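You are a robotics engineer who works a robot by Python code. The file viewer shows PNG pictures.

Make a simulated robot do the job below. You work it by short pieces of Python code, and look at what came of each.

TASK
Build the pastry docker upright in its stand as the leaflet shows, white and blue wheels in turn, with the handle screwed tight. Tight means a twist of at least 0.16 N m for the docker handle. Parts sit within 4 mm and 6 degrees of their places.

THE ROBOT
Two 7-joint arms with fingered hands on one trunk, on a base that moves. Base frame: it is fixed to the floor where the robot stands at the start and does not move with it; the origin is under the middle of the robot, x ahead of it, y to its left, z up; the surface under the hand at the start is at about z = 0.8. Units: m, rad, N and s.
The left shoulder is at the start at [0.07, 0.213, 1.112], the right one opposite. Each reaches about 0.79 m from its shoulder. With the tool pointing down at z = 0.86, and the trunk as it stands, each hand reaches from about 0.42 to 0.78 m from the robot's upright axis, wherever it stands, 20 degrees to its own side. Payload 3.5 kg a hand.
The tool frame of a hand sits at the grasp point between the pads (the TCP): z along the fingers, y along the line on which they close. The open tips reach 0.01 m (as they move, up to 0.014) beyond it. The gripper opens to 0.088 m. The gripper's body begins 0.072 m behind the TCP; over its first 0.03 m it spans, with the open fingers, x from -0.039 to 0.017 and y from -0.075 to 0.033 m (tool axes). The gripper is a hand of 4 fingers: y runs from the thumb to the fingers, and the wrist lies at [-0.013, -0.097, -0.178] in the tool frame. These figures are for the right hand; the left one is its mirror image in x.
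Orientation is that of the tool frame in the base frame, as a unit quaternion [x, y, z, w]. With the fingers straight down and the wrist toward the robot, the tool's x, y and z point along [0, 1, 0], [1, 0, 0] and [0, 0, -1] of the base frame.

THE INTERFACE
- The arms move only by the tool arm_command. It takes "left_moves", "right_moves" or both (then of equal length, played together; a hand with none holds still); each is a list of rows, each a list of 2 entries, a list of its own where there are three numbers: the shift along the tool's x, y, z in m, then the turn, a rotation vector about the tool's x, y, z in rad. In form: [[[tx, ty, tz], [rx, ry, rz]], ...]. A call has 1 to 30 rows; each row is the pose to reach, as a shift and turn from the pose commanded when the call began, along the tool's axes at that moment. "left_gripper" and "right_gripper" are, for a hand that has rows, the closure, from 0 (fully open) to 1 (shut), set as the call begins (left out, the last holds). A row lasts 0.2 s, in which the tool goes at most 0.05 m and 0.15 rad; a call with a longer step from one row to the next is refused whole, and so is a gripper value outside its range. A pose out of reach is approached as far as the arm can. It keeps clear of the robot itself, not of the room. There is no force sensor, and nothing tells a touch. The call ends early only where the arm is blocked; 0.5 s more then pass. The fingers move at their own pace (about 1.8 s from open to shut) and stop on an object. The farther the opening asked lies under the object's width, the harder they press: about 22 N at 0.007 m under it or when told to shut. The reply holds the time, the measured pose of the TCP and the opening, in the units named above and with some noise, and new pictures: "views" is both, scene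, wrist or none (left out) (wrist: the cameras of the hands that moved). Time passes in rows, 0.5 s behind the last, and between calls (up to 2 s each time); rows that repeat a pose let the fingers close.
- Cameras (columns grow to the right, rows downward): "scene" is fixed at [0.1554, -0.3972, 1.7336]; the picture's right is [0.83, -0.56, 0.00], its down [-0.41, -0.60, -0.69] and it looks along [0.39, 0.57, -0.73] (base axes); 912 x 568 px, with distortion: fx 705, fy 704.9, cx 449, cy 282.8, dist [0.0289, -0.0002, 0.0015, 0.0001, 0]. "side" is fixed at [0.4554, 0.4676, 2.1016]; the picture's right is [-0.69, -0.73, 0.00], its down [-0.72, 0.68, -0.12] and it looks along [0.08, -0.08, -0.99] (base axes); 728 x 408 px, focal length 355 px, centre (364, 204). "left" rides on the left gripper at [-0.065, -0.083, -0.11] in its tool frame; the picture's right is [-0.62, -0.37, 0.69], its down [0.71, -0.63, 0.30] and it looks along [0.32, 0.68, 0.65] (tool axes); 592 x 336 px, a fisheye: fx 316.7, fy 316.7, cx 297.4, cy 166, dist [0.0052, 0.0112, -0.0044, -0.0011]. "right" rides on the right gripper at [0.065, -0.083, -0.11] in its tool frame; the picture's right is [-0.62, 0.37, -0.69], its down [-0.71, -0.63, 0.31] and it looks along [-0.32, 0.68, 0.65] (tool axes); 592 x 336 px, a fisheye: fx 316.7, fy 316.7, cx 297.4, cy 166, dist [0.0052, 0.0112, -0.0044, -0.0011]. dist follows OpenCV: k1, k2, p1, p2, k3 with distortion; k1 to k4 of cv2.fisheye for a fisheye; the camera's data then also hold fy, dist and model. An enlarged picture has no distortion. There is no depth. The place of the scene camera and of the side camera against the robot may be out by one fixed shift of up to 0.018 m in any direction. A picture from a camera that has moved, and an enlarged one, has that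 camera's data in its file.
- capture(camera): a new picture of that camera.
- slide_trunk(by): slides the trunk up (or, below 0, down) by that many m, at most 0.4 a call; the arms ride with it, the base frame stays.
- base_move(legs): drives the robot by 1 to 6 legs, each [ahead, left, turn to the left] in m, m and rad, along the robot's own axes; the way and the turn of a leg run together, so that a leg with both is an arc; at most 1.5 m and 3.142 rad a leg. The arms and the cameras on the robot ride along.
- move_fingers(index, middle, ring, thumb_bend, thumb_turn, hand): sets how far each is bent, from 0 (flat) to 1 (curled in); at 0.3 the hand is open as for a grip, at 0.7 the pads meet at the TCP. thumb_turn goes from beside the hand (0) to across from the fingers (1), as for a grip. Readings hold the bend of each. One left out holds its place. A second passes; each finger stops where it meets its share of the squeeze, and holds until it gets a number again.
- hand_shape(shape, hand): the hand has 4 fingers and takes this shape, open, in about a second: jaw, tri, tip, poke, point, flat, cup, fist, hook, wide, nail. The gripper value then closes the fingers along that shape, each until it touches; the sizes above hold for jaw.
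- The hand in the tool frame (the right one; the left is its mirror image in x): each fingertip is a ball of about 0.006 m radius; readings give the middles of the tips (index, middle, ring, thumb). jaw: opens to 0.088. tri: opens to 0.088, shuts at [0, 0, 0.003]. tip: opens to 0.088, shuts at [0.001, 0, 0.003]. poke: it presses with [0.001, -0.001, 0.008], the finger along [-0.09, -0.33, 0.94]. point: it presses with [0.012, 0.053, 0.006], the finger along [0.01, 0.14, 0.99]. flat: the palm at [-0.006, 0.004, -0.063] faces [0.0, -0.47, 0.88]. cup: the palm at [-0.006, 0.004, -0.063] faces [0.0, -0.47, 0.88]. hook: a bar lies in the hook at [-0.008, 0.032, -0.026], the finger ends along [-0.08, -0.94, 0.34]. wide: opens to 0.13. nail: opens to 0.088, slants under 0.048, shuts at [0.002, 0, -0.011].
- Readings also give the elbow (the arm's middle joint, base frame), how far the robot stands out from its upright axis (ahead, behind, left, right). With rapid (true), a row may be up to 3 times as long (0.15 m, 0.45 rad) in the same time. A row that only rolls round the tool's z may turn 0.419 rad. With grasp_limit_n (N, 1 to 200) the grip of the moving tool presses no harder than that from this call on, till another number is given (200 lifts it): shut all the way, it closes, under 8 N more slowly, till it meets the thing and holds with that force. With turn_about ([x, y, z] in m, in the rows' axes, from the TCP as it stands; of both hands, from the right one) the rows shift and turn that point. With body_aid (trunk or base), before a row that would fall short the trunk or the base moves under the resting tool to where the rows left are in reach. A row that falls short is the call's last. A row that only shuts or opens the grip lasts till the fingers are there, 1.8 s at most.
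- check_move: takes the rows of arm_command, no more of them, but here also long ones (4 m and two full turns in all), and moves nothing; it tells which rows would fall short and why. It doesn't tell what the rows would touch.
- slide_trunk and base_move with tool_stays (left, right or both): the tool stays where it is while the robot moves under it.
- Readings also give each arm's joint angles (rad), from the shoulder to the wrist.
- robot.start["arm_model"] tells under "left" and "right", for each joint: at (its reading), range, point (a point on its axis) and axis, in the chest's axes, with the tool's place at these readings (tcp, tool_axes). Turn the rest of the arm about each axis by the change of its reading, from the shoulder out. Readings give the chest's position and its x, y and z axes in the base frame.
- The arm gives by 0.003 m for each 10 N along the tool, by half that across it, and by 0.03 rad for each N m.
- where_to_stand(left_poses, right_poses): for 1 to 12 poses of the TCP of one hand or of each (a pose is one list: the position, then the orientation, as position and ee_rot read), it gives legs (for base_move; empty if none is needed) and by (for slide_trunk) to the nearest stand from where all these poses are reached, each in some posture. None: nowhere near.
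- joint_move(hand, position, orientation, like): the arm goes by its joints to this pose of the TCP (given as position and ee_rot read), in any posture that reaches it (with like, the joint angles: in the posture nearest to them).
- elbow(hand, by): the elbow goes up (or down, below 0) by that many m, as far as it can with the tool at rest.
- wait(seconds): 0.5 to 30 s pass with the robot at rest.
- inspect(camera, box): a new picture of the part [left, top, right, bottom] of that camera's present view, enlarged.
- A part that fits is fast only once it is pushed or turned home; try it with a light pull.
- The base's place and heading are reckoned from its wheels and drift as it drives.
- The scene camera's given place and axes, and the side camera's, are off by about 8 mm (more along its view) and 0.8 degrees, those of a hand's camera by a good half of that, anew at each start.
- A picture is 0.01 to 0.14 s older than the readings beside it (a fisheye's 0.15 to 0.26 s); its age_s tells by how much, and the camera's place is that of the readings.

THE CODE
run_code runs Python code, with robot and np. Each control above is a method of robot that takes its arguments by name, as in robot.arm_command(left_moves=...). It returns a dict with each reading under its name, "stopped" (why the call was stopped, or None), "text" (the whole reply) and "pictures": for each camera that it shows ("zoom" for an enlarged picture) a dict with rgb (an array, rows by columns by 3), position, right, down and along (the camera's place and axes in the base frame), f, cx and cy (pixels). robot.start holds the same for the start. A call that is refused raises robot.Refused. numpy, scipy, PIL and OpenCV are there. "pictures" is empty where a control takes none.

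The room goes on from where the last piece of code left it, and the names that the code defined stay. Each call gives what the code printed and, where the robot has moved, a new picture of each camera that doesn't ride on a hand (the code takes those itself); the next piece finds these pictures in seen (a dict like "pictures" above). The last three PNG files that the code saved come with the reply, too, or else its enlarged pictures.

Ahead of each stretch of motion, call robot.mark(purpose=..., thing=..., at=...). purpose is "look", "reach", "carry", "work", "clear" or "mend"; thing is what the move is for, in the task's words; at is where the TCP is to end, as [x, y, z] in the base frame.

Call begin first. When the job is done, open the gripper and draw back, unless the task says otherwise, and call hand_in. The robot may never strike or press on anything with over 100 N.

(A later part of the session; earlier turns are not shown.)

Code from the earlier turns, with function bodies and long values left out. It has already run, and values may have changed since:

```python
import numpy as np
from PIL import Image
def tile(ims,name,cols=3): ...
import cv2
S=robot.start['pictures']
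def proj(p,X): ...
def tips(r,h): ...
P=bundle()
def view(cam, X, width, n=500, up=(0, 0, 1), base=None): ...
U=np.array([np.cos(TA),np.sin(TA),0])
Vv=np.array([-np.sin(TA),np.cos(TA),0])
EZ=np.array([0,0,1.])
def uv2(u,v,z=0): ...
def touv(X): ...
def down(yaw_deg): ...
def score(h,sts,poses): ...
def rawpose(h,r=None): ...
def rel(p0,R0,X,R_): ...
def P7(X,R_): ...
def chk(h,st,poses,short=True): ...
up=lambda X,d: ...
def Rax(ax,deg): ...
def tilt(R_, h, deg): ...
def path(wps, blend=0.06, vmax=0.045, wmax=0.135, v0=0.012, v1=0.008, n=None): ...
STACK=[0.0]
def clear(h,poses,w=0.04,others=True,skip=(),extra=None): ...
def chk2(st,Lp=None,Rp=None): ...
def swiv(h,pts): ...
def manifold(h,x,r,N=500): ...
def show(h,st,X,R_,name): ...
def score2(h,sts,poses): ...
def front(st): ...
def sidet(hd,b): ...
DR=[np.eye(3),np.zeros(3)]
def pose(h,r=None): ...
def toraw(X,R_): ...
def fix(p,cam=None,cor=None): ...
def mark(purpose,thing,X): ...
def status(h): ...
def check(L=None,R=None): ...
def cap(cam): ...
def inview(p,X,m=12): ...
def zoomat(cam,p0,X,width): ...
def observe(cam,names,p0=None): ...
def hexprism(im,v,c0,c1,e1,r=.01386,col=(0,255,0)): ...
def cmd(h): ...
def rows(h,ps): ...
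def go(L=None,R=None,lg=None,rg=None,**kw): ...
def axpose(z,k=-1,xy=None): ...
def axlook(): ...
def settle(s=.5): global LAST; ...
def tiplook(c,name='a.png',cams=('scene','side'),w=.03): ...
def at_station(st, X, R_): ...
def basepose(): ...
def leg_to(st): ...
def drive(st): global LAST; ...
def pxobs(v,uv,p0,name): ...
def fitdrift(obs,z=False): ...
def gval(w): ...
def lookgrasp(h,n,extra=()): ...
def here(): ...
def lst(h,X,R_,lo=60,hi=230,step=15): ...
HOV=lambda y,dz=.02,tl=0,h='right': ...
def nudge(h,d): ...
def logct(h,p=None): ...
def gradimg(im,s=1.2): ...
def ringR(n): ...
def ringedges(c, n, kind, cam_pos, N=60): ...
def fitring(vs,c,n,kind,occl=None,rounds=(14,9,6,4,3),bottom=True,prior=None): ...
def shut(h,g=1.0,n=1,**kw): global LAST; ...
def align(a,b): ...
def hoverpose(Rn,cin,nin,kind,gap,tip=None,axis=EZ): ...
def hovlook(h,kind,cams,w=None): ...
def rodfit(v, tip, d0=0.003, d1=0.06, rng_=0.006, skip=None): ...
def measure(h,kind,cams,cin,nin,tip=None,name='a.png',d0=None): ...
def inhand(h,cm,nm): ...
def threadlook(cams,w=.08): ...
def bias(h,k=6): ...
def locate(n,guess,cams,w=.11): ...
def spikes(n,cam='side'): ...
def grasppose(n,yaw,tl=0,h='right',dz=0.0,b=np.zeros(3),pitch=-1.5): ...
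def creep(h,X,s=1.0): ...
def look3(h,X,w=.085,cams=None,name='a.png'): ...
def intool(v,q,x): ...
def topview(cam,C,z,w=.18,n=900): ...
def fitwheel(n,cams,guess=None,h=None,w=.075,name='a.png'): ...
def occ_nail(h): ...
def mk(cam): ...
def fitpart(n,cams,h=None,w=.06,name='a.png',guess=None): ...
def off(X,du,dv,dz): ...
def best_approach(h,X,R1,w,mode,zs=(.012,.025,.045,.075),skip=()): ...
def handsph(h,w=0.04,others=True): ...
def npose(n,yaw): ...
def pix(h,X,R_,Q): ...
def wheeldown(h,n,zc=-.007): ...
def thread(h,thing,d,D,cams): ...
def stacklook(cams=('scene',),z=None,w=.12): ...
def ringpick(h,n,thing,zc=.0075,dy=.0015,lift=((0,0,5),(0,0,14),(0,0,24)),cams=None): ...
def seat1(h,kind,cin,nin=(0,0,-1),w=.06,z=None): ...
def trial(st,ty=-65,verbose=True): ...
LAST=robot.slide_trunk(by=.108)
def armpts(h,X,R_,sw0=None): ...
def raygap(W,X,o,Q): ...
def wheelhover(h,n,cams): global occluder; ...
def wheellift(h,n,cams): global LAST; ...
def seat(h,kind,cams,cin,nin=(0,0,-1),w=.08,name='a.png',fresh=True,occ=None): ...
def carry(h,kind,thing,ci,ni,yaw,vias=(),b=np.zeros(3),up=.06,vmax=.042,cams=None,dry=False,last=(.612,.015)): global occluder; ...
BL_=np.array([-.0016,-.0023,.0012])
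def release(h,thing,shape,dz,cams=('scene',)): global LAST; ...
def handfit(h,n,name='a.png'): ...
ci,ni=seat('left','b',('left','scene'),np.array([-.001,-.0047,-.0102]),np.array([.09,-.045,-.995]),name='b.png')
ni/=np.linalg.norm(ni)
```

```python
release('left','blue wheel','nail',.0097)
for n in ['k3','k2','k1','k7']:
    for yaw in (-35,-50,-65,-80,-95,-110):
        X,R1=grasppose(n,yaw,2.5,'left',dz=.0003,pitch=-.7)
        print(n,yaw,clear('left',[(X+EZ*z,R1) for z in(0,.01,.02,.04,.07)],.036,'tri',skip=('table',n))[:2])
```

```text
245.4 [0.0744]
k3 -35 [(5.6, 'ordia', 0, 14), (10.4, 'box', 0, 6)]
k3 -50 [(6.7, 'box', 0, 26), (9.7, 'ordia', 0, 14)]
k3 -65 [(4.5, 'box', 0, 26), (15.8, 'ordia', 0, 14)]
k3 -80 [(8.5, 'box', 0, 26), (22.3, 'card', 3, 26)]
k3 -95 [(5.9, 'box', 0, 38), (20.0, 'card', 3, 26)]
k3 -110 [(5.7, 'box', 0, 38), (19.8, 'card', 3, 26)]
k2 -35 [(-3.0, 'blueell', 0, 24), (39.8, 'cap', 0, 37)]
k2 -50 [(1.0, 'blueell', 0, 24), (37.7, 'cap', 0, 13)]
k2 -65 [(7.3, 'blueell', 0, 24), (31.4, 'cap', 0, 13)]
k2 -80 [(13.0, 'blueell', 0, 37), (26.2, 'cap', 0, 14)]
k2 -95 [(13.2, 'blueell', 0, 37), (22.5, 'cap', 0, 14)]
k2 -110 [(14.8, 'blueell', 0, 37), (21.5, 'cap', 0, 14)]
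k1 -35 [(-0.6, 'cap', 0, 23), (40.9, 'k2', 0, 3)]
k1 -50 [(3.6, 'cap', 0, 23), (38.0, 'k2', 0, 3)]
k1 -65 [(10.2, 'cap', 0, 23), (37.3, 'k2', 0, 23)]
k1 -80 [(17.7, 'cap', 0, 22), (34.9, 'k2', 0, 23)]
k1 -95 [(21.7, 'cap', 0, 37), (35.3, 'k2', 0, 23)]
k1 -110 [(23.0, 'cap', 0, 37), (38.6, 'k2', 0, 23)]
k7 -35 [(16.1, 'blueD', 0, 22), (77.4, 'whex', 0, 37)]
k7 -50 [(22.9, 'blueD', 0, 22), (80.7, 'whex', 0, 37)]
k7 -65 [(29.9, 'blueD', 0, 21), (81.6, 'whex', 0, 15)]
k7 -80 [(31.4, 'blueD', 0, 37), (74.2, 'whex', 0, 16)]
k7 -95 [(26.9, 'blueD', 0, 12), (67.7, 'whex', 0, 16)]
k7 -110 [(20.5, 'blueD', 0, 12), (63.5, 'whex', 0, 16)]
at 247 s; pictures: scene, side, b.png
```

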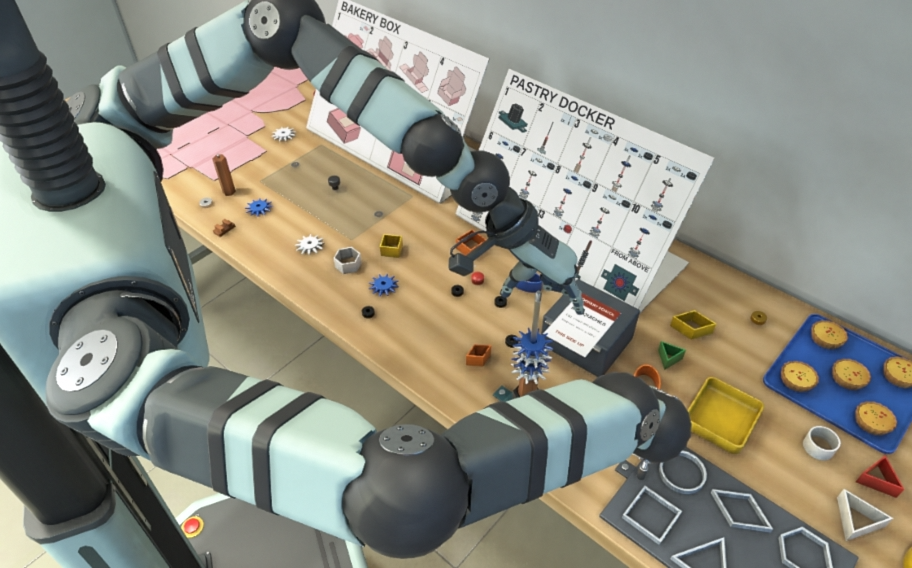

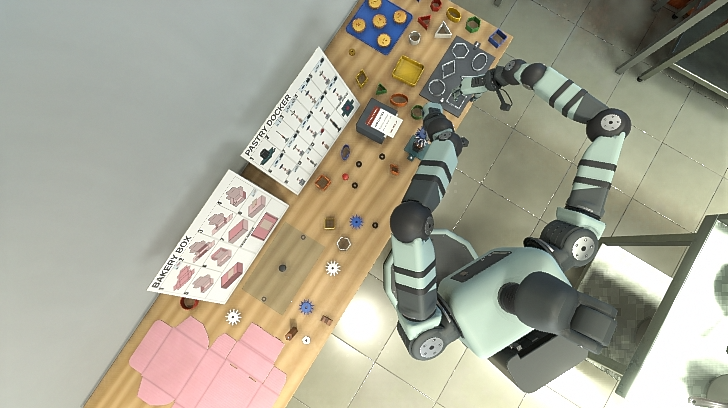

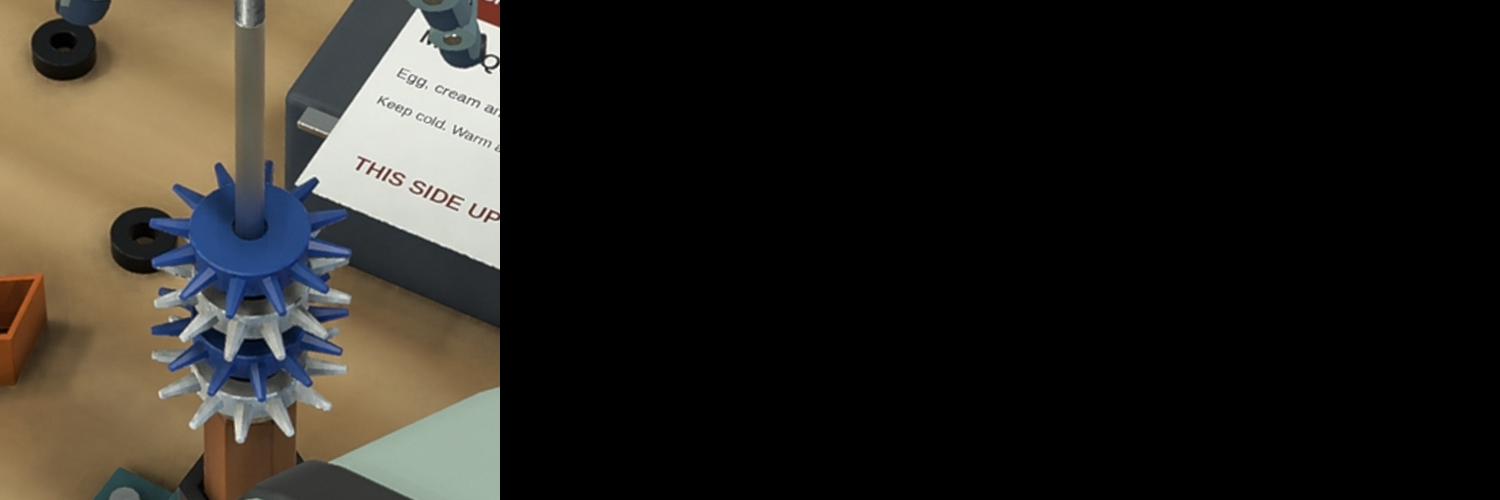

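```python
def leave(h,n,thing,X,R1,shape,w,top,vias=(),hov=.02,pre=.07,dry=False,rise=.05):
    # from the rod: up, over to 'top' (shape change there), then down to the hover over the part
    global LAST
    p,R_=cmd(h);k=h[0].upper();old='nail' if LAST[h+'_fingertips'][3][2]<-.004 or shape=='tri' else 'tri'
    ps1=path([(p,R_),(p+EZ*rise,R_,.025),top],v0=.01,v1=.015)
    ps2=path([top]+list(vias)+[(X+EZ*(hov+pre),R1,.05),(X+EZ*hov,R1)],v0=.015,v1=.006)
    print(len(ps1),len(ps2),check(**{k:(ps1+ps2)[-30:] if len(ps1+ps2)>30 else ps1+ps2})[:400])
    print(clear(h,ps1,.088,old)[:2],clear(h,[top],.088,shape)[:2],clear(h,ps2,w+.004,shape,skip=(n,))[:3],'open',clear(h,ps2[:7],.088,shape)[:2])
    if dry: return ps1,ps2
    mark('reach',thing,X+EZ*hov)
    go(**{k:ps1},quiet=True)
    LAST=robot.hand_shape(shape=shape,hand=h)
    go(**{k:ps2,h[0]+'g':gval(w)});settle(.5)
    return handfit(h,n)
X,R1=grasppose('k3',-80,2.5,'left',dz=.0003,pitch=-.7)
top=(np.r_[uv2(.64,.0)[:2],1.10],down(-72))
_=leave('left','k3','black spacer',X,R1,'tri',.036,top,dry=True)
```

```text
6 10 OK
[(20.7, 'rod', 0, 27), (102.7, 'stack', 0, 0)] [(70.2, 'rod', 0, 0), (128.1, 'stack', 0, 0)] [(7.9, 'box', 8, 26), (18.5, 'table', 9, 10), (21.0, 'card', 8, 26)] open [(1.3, 'card', 6, 2), (5.6, 'box', 6, 22)]
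at 250 s; pictures: scene, side
```

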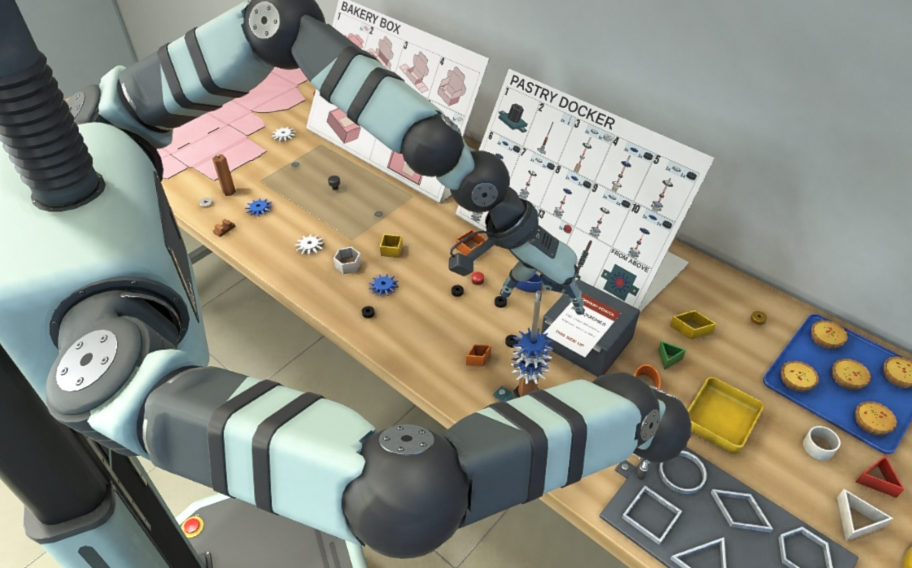

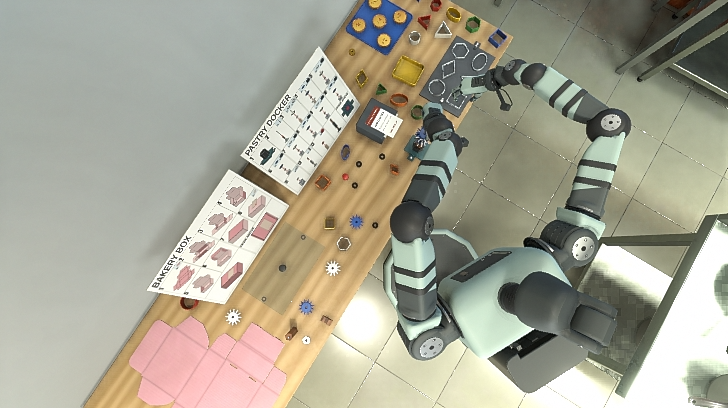

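```python
def leave(h,n,thing,X,R1,shape,w,top,vias=(),hov=.02,pre=(0,0,70),dry=False,rise=.05,vmax=.042):
    global LAST
    p,R_=cmd(h);k=h[0].upper();old='nail' if shape=='tri' else 'tri'
    ps1=path([(p,R_),(p+EZ*rise,R_,.025),top],v0=.01,v1=.015)
    ps2=path([top]+list(vias)+[(off(X+EZ*hov,*pre),R1,.05),(X+EZ*hov,R1)],v0=.012,v1=.006,vmax=vmax)
    print(len(ps1),len(ps2),check(**{k:(ps1+ps2)[-30:] if len(ps1+ps2)>30 else ps1+ps2})[:400])
    print(clear(h,ps1,.088,old)[:2],clear(h,[top],.088,shape)[:2],clear(h,ps2,w+.004,shape,skip=(n,))[:3],'open',clear(h,ps2[:6],.088,shape)[:2])
    if dry: return ps1,ps2
    mark('reach',thing,X+EZ*hov)
    go(**{k:ps1},quiet=True)
    LAST=robot.hand_shape(shape=shape,hand=h)
    go(**{k:ps2,h[0]+'g':gval(w)},grasp_limit_n=20);settle(.5)
    return handfit(h,n)
_=leave('left','k3','black spacer',X+Vv*.003,R1,'tri',.036,top,pre=(-5,25,70),dry=True)
c=leave('left','k3','black spacer',X+Vv*.003,R1,'tri',.036,top,pre=(-5,25,70))
```

```text
6 10 OK
[(20.7, 'rod', 0, 27), (102.7, 'stack', 0, 0)] [(70.2, 'rod', 0, 0), (128.1, 'stack', 0, 0)] [(8.8, 'box', 9, 26), (18.5, 'table', 9, 10), (26.2, 'card', 9, 26)] open [(27.4, 'box', 5, 20), (34.0, 'card', 5, 0)]
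6 10 OK
[(20.7, 'rod', 0, 27), (102.7, 'stack', 0, 0)] [(70.2, 'rod', 0, 0), (128.1, 'stack', 0, 0)] [(8.8, 'box', 9, 26), (18.5, 'table', 9, 10), (26.2, 'card', 9, 26)] open [(27.4, 'box', 5, 20), (34.0, 'card', 5, 0)]
t 258.9 n 10 err mm [-0.9 -0.6  0.2] deg [-0.02  0.19  0.04]
left uvz [0.6825 0.0143 0.8274] w 0.0363 swiv 138 q [ 1.62  0.13  0.69  1.24  0.13 -0.02 -1.17] margin 0.53
P in tool [-0.6  2.8 24.1] by hand camera [ 0.9 -0.3 19.5] q 0.77 yaw -79.9 [[-0.0075, 0.0253, 0.0025], [0.0075, 0.0241, 0.0037], [-0.0002, -0.0246, 0.0021]]
at 259 s; pictures: scene, side, a.png
```

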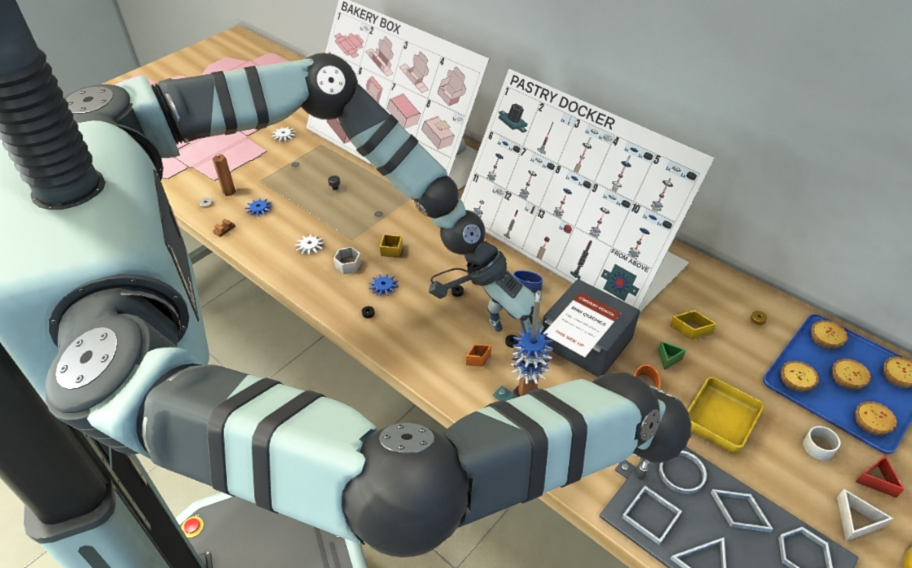

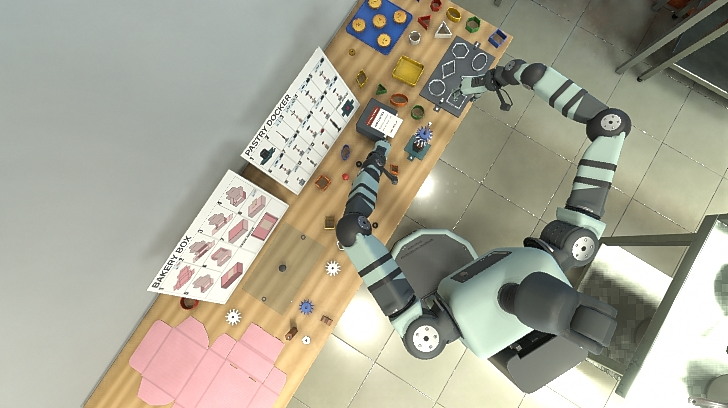

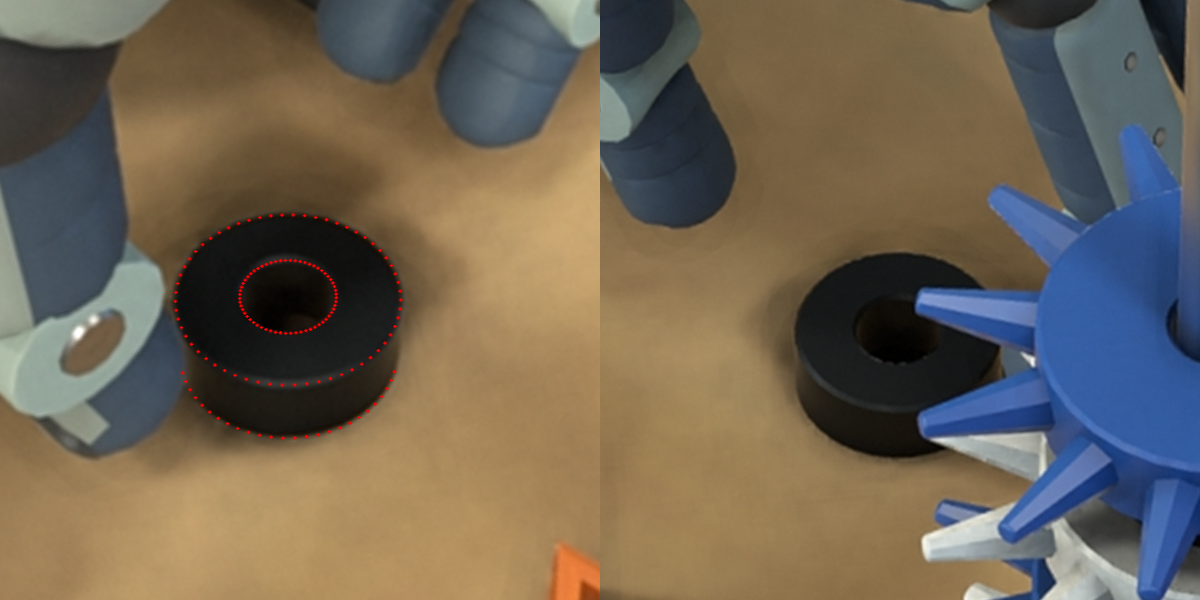

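```python
P['k3']=c
r=ringpick('left','k3','black spacer',lift=((0,0,5),(0,1,14),(0,4,24)))
print(r)
```

```text
t 260.3 n 3 err mm [ 0.9 -1.1  3.6] deg [0.   0.08 0.15]
left uvz [0.686  0.0123 0.8105] w 0.0369 swiv 138 q [ 1.57  0.1   0.68  1.17  0.11 -0.04 -1.18] margin 0.50
tip heights [8.6 8.  8.7] part in tool [-1.4 -3.1  6.7]
t 262.4 w 0.0155 [[-0.0067, 0.011, 0.0037], [-0.0004, -0.0185, 0.0022]] None z 0.0111
[[-0.0067, 0.011, 0.0037], [0.0068, 0.0104, 0.0039], [0.0219, -0.0059, -0.0504], [-0.0004, -0.0185, 0.0022]] span 29.2
t 263.6 n 3 err mm [ 0.4 -0.9  0.8] deg [ 0.03 -0.04  0.17]
left uvz [0.6857 0.0167 0.8317] w 0.0154 swiv 138 q [ 1.64  0.13  0.68  1.26  0.12 -0.02 -1.16] margin 0.53
[[-0.0067, 0.011, 0.0037], [0.0068, 0.0104, 0.0039], [0.021, -0.005, -0.053], [0.0, -0.0179, 0.0019]]
   left [-0.  -1.1  0.9] [ 0.099  0.088 -0.991] q 1.11
tips [[-0.0067, 0.011, 0.0037], [0.0068, 0.0104, 0.0039], [0.0, -0.0179, 0.0019]] 0.0154 t 263.6
(array([-0.    , -0.0011,  0.0009]), array([ 0.099 ,  0.0884, -0.9912]))
at 264 s; pictures: scene, side, a.png
```

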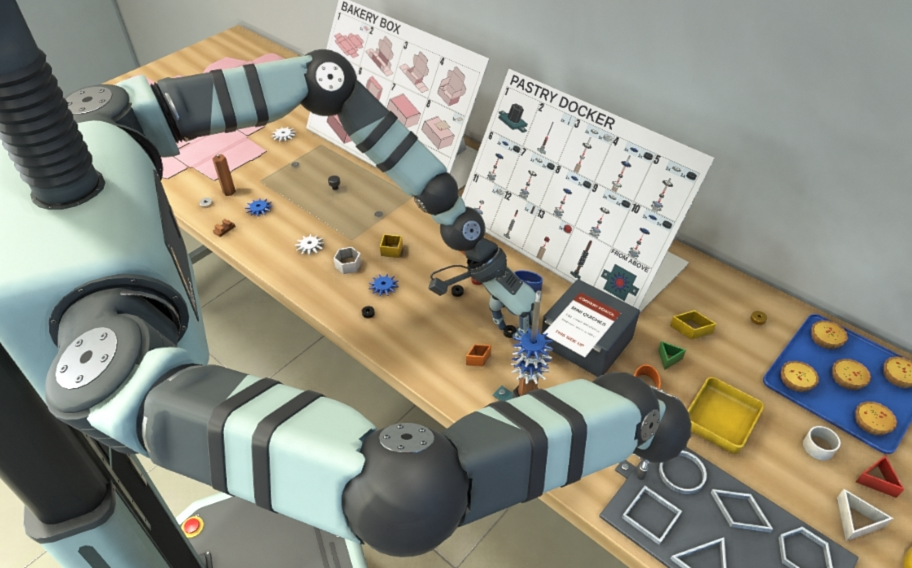

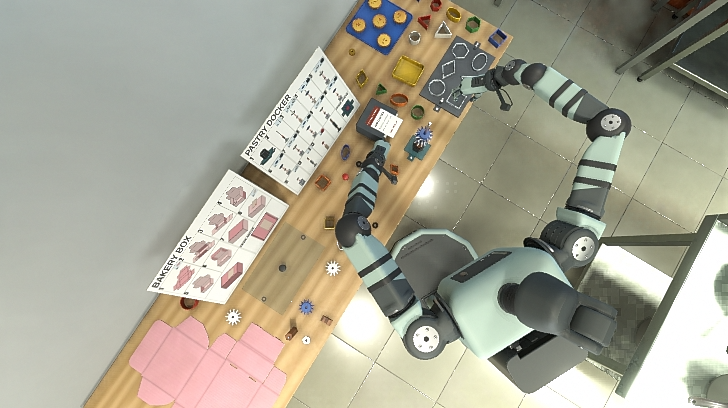

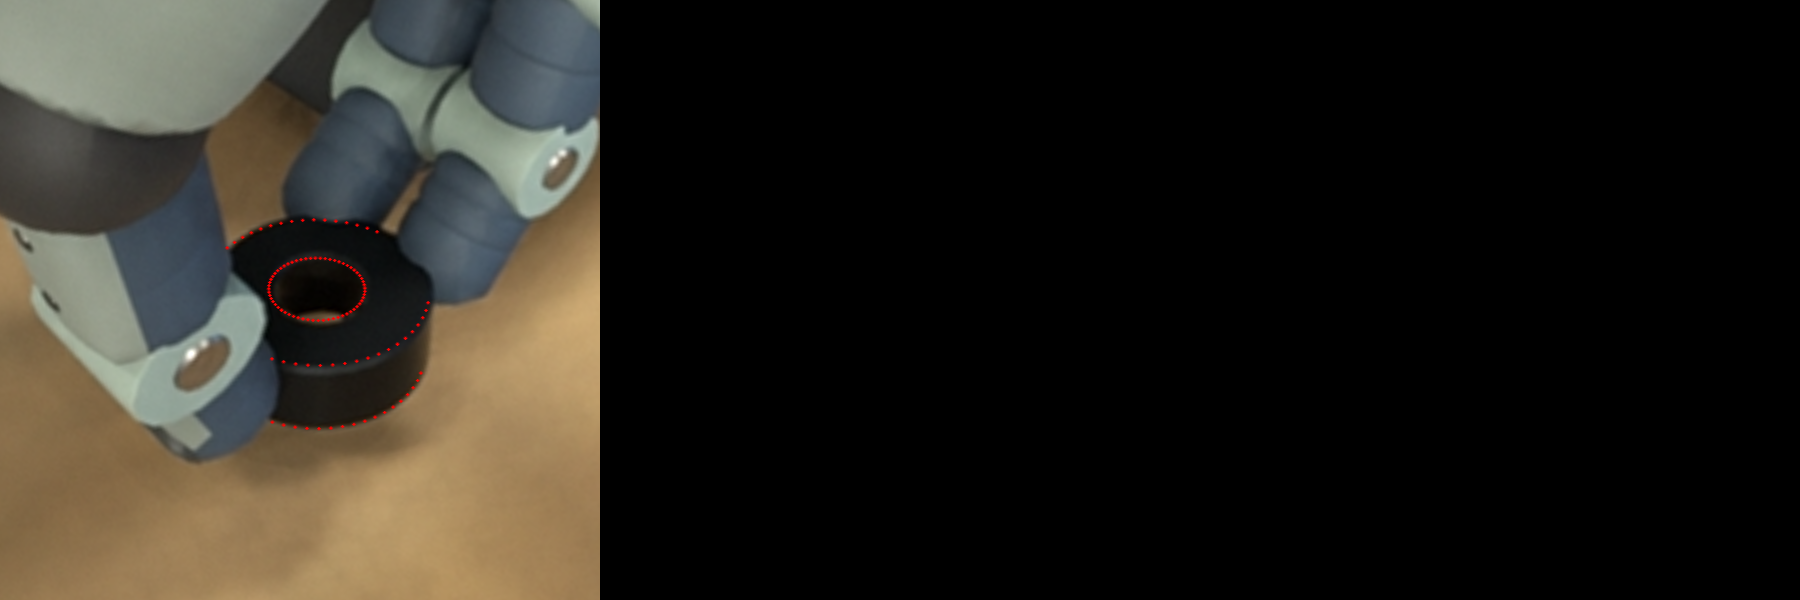

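```python
ci=r[0];nl=cmd('left')[1].T@EZ;print(nl)
ni=nl*.7+r[1]*.3;ni/=np.linalg.norm(ni)
ps=carry('left','k','black spacer',ci,ni,-65,b=BL_,dry=True,last=(.645,.0))
cl=clear('left',ps[1:],.02,'tri')
if min(x[0] for x in cl)>7: m=carry('left','k','black spacer',ci,ni,-65,b=BL_,last=(.645,.0))
```

```text
[ 0.0436  0.0122 -0.999 ]
12 OK [(12.2, 'rod', 10, 10), (20.4, 'box', 0, 23), (39.6, 'card', 0, 3)] load [(35.1, 'rod', 6, 40), (38.5, 'box', 0, 20)]
12 OK [(12.2, 'rod', 10, 10), (20.4, 'box', 0, 23), (39.6, 'card', 0, 3)] load [(35.1, 'rod', 6, 40), (38.5, 'box', 0, 20)]
t 266.4 n 12 err mm [ 0.3 -2.3  0.6] deg [-0.08  0.26 -0.03]
left uvz [ 0.591  -0.0897  1.089 ] w 0.014 swiv 148 q [ 2.22 -0.14  1.01  1.38  0.66 -0.15 -0.53] margin 0.26
left rod off -2.5 slope -0.005 sc 24 ring-rod lateral 0.6 tilt [0.3 7.8] q 0.58
scene rod off 0.2 slope 0.000 sc 29 ring-rod lateral 0.7 tilt [1.6 0.1] q 0.62
offset uv mm [ 0.1 -0.7] gap [7.9 5.8] by arm [ 1.7 -0.5  7.6]
[[-0.0065, 0.0117, 0.0045], [0.0068, 0.0104, 0.0039], [0.0003, -0.0187, 0.0028]]
at 267 s; pictures: scene, side, a.png
```

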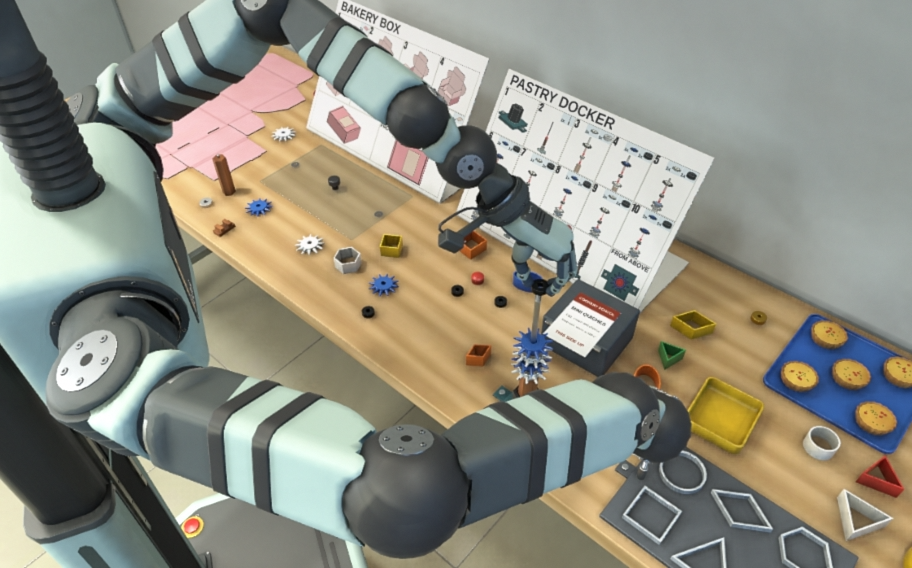

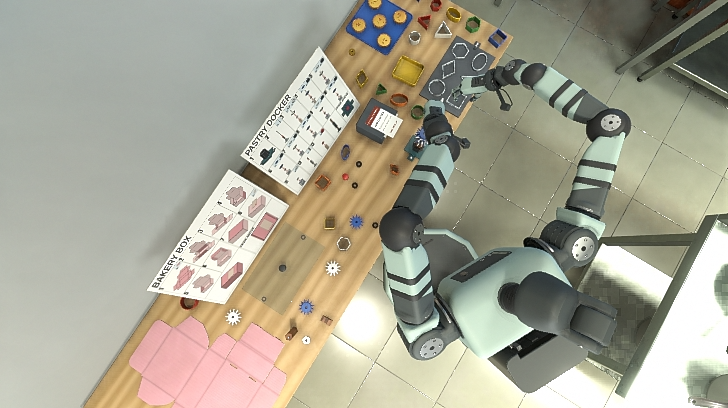

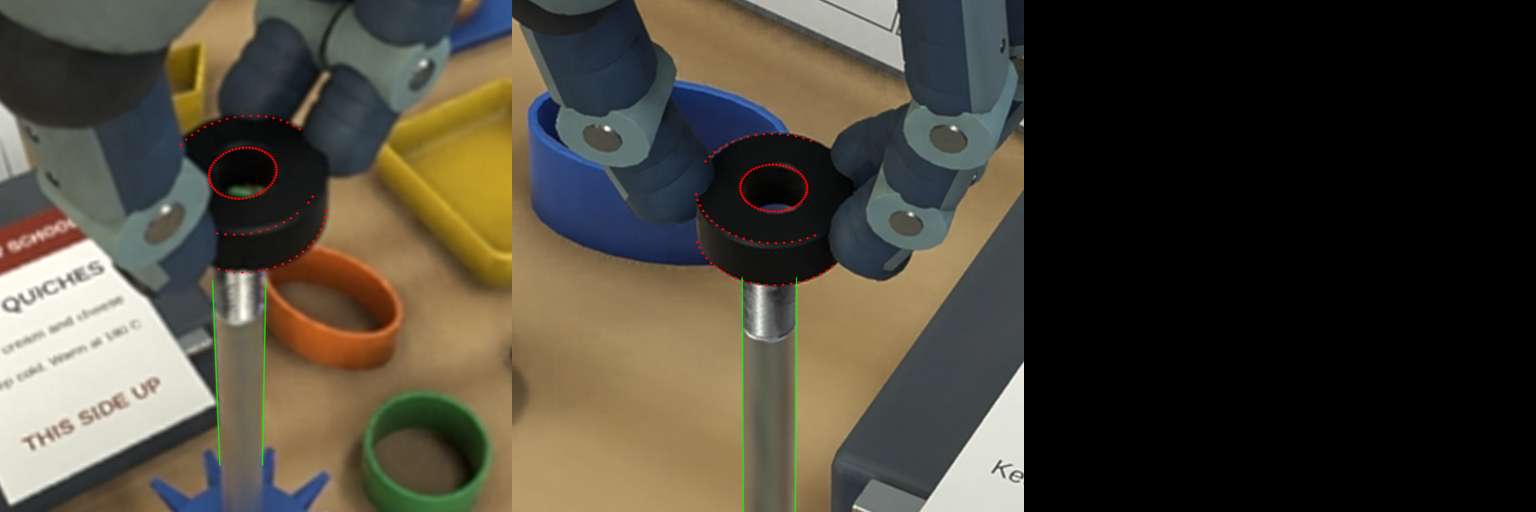

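```python
thread('left','black spacer',U*0+Vv*.0006,.030,('scene','left'))
```

```text
t 268.5 n 6 err mm [ 0.5 -0.6  0.3] deg [-0.08  0.26 -0.03]
left uvz [ 0.5917 -0.0875  1.0587] w 0.0141 swiv 148 q [ 2.17 -0.15  0.98  1.4   0.62 -0.08 -0.52] margin 0.25
[[-0.0081, 0.012, 0.0039], [0.0081, 0.01, 0.0027], [0.0212, -0.0044, -0.053], [0.0003, -0.0193, 0.0038]]
at 268 s; pictures: scene, side, a.png
```

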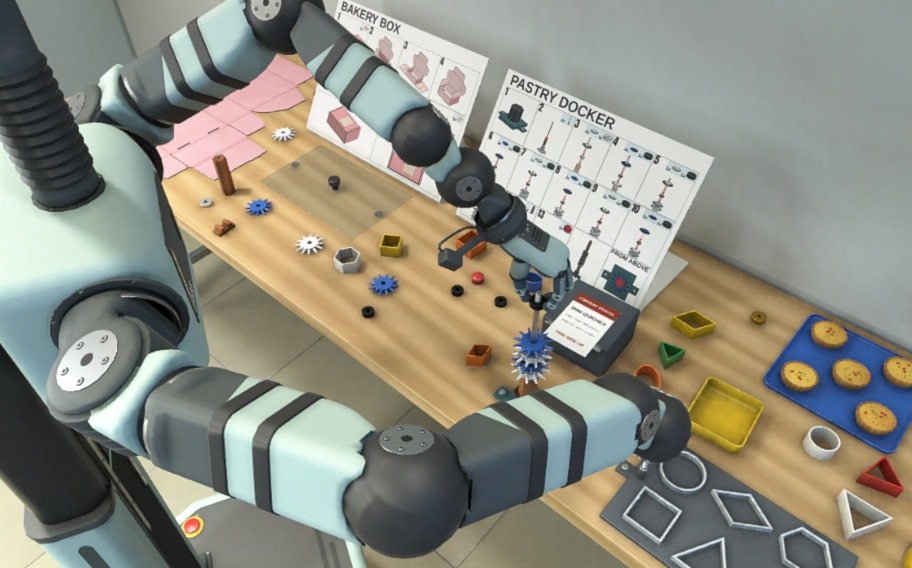

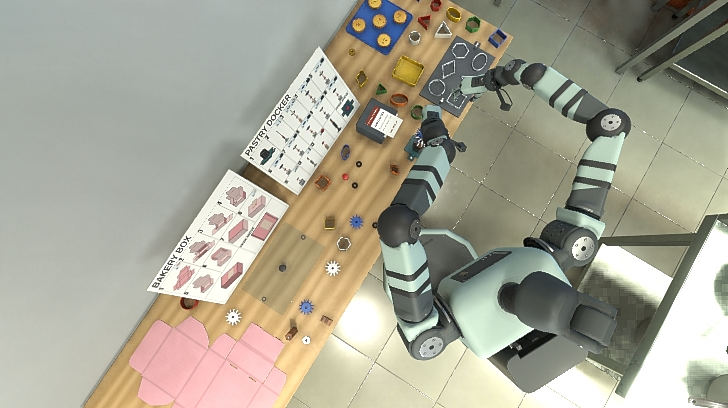

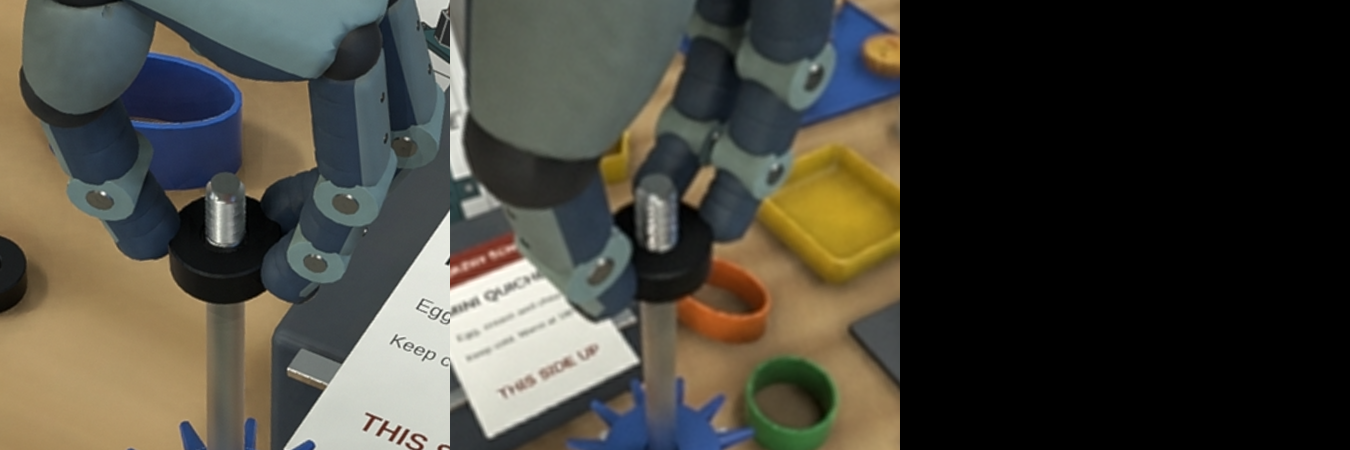

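```python
mark('clear','black spacer',cmd('left')[0])
shut('left',gval(.036),2);STACK[0]+=.009
S['scene']=cap('scene');S['side']=cap('side');stacklook(w=.14)
cw,o=fitwheel('whiteB',('scene','side'),name='c.png');print(touv(P['whiteB']))
for yaw in(-28.6,-58.6,-88.6,1.4):
    X,R1=npose('whiteB',yaw);print(yaw,clear('left',[(X+EZ*z,R1) for z in(0,.02,.05)],.047,'nail',skip=('table','whiteB'))[:2])
X,R1=npose('whiteB',-58.6)
top=(np.r_[uv2(.62,.02)[:2],1.10],down(-64))
_=leave('left','whiteB','white wheel',X,R1,'nail',.047,top,vias=[(np.r_[uv2(.66,.28)[:2],1.0],down(-60),.1)],dry=True)
```

```text
t 270.0 w 0.0347 [[-0.0076, 0.0241, 0.0035], [0.0002, -0.0257, 0.0033]] None z 0.2597
scene [0.6173 0.4588 0.8092] spike 16.4 541
side [0.6172 0.4589 0.8092] spike 16.4 470
joint [0.6172 0.4589 0.8092] q 1.1057497199769362
[0.6174 0.4586 0.8044]
-28.6 [(10.1, 'pane', 0, 3), (40.6, 'whex', 0, 6)]
-58.6 [(20.4, 'whex', 0, 6), (24.5, 'pane', 0, 3)]
-88.6 [(16.9, 'whex', 0, 6), (29.1, 'pane', 0, 31)]
1.4 [(5.5, 'pane', 0, 3), (59.1, 'whex', 0, 8)]
6 17 OK
[(35.4, 'rod', 0, 37), (85.2, 'stack', 0, 10)] [(79.1, 'rod', 0, 3), (135.1, 'stack', 0, 0)] [(18.0, 'table', 16, 0), (24.2, 'whex', 16, 3), (34.0, 'pane', 16, 3)] open [(87.5, 'rod', 0, 3), (135.7, 'stack', 0, 0)]
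at 270 s; pictures: scene, side, b.png, c.png
```

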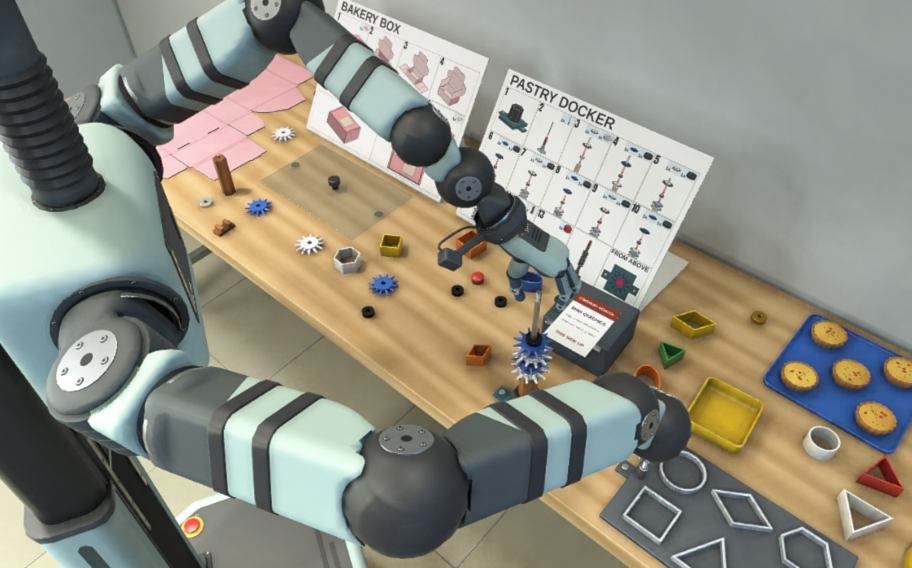

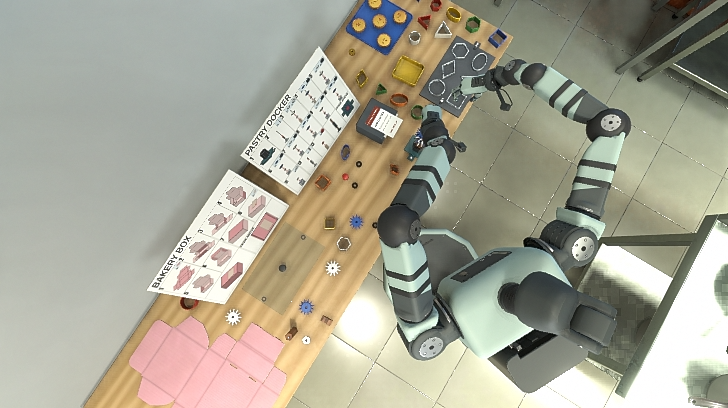

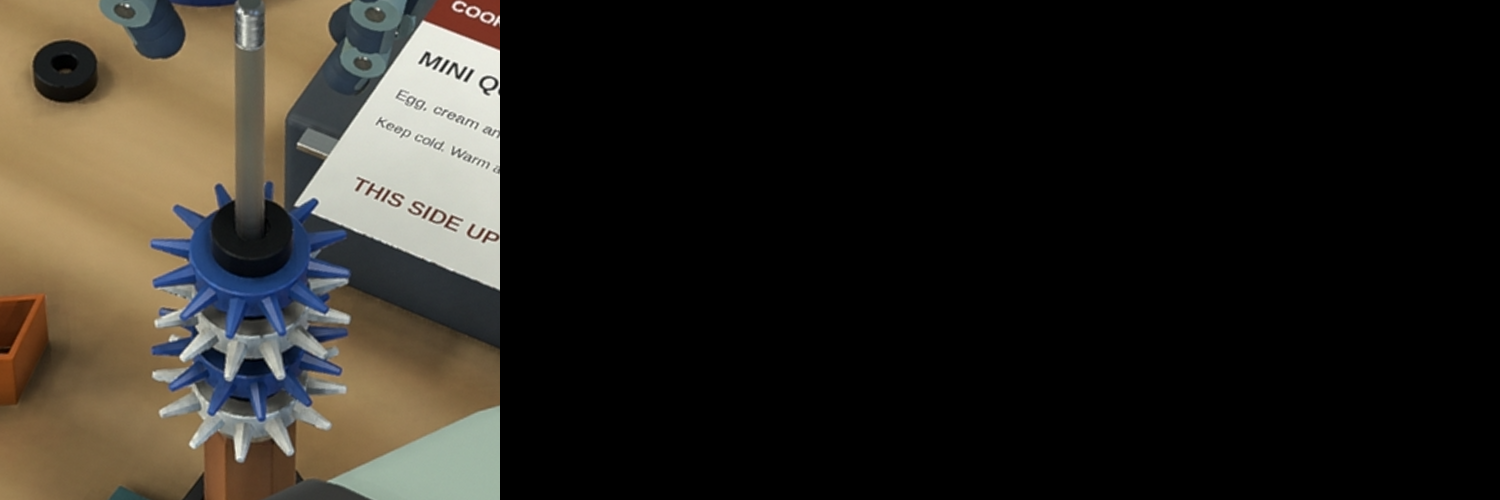

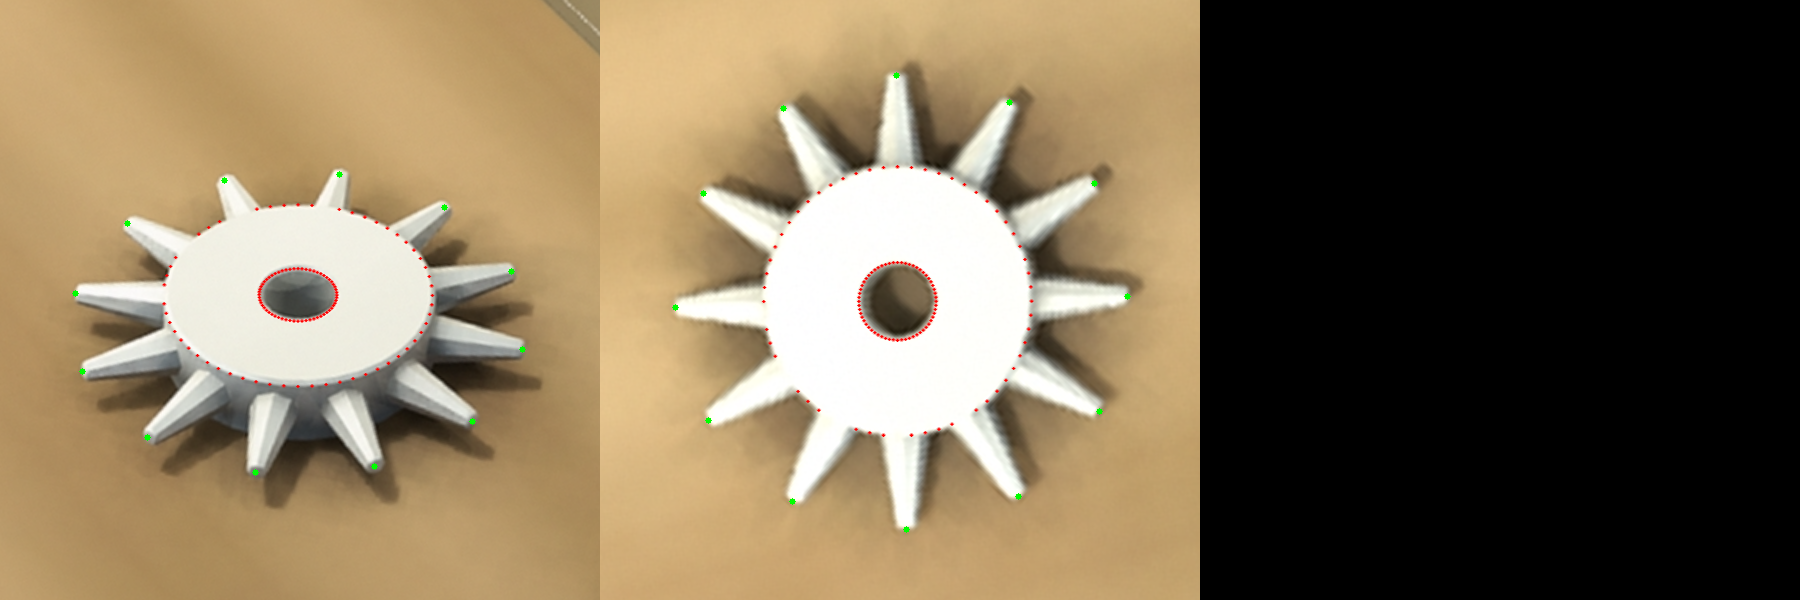

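```python
c=leave('left','whiteB','white wheel',X,R1,'nail',.047,top,vias=[(np.r_[uv2(.66,.28)[:2],1.0],down(-60),.1)])
```

```text
6 17 OK
[(35.4, 'rod', 0, 37), (85.2, 'stack', 0, 10)] [(79.1, 'rod', 0, 3), (135.1, 'stack', 0, 0)] [(18.0, 'table', 16, 0), (24.2, 'whex', 16, 3), (34.0, 'pane', 16, 3)] open [(87.5, 'rod', 0, 3), (135.7, 'stack', 0, 0)]
t 277.3 n 17 err mm [-1.3 -0.5  2.1] deg [ 0.11  0.04 -0.04]
left uvz [0.616  0.4585 0.8145] w 0.0482 swiv 84 q [ 2.41  2.22  0.5   2.04  0.92  0.2  -2.28] margin 0.35
P in tool [ 1.2  0.5 10.2] by hand camera [ 6.2 -1.   5.5] q 0.75 yaw -58.6 [[-0.0011, 0.0305, -0.01], [0.0069, -0.0033, -0.0391], [-0.001, -0.0312, -0.0108]]
at 278 s; pictures: scene, side, a.png
```

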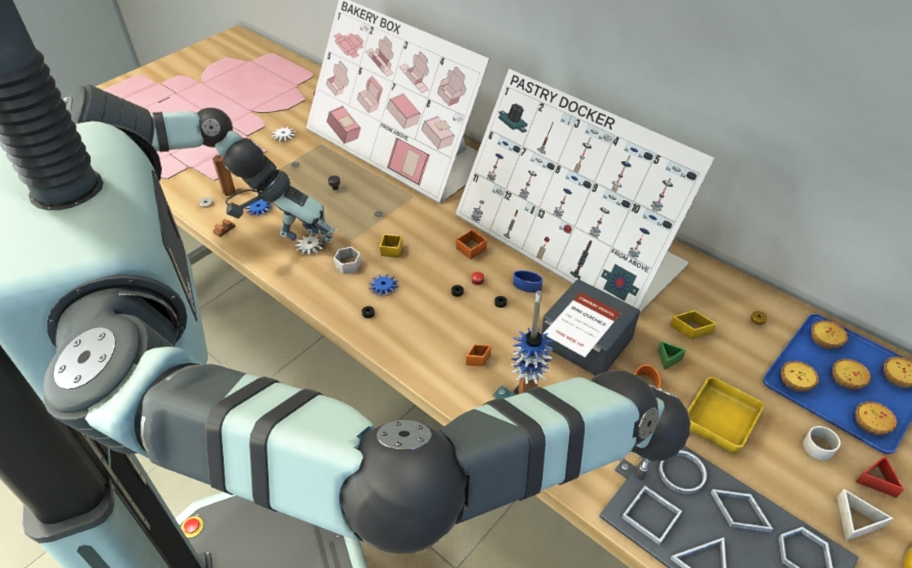

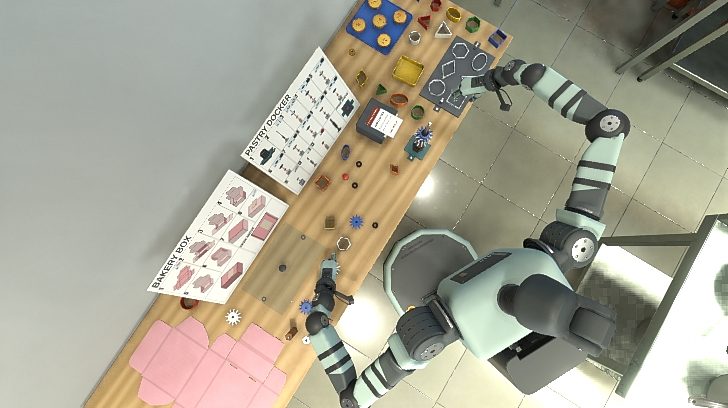

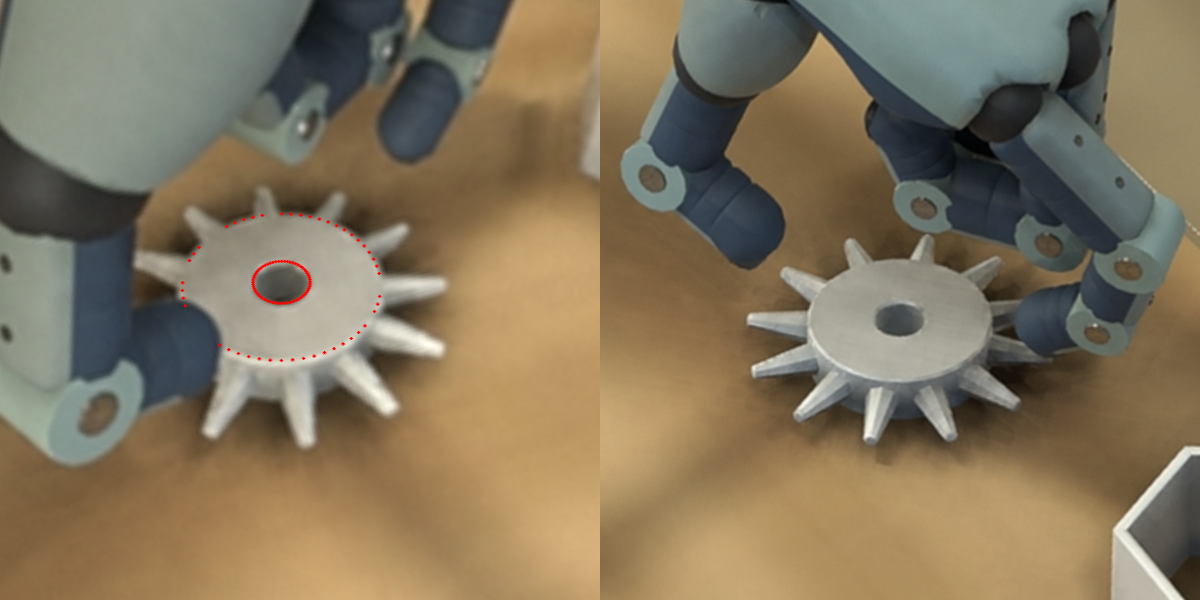

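```python
print(touv(DR[0]@np.array(LAST['left_elbow'])+DR[1]) if 'left_elbow' in LAST else [k for k in LAST])
S['scene']=cap('scene');S['side']=cap('side')
T=(DR[0]@tips(LAST,'left').T).T+DR[1]
ims=[]
for cam in('scene','side','left'):
    v=view(cam,P['whiteB']+EZ*.01,.11,640);im=v['rgb'].copy()
    for t in T[[0,3]]:
        u_=proj(v,t)[0];rr=.006/np.linalg.norm(t-v['position'])*v['f'];cv2.circle(im,(int(u_[0]),int(u_[1])),int(rr),(0,255,0),1)
    ims.append(Image.fromarray(im))
tile(ims,'a.png',3)
tile([Image.fromarray(view(c_,P['handle']+EZ*.06,.35,600)['rgb']) for c_ in('scene','side')],'b.png',2)
```

```text
[0.3607 0.6974 1.0755]
at 278 s; pictures: a.png, b.png
```

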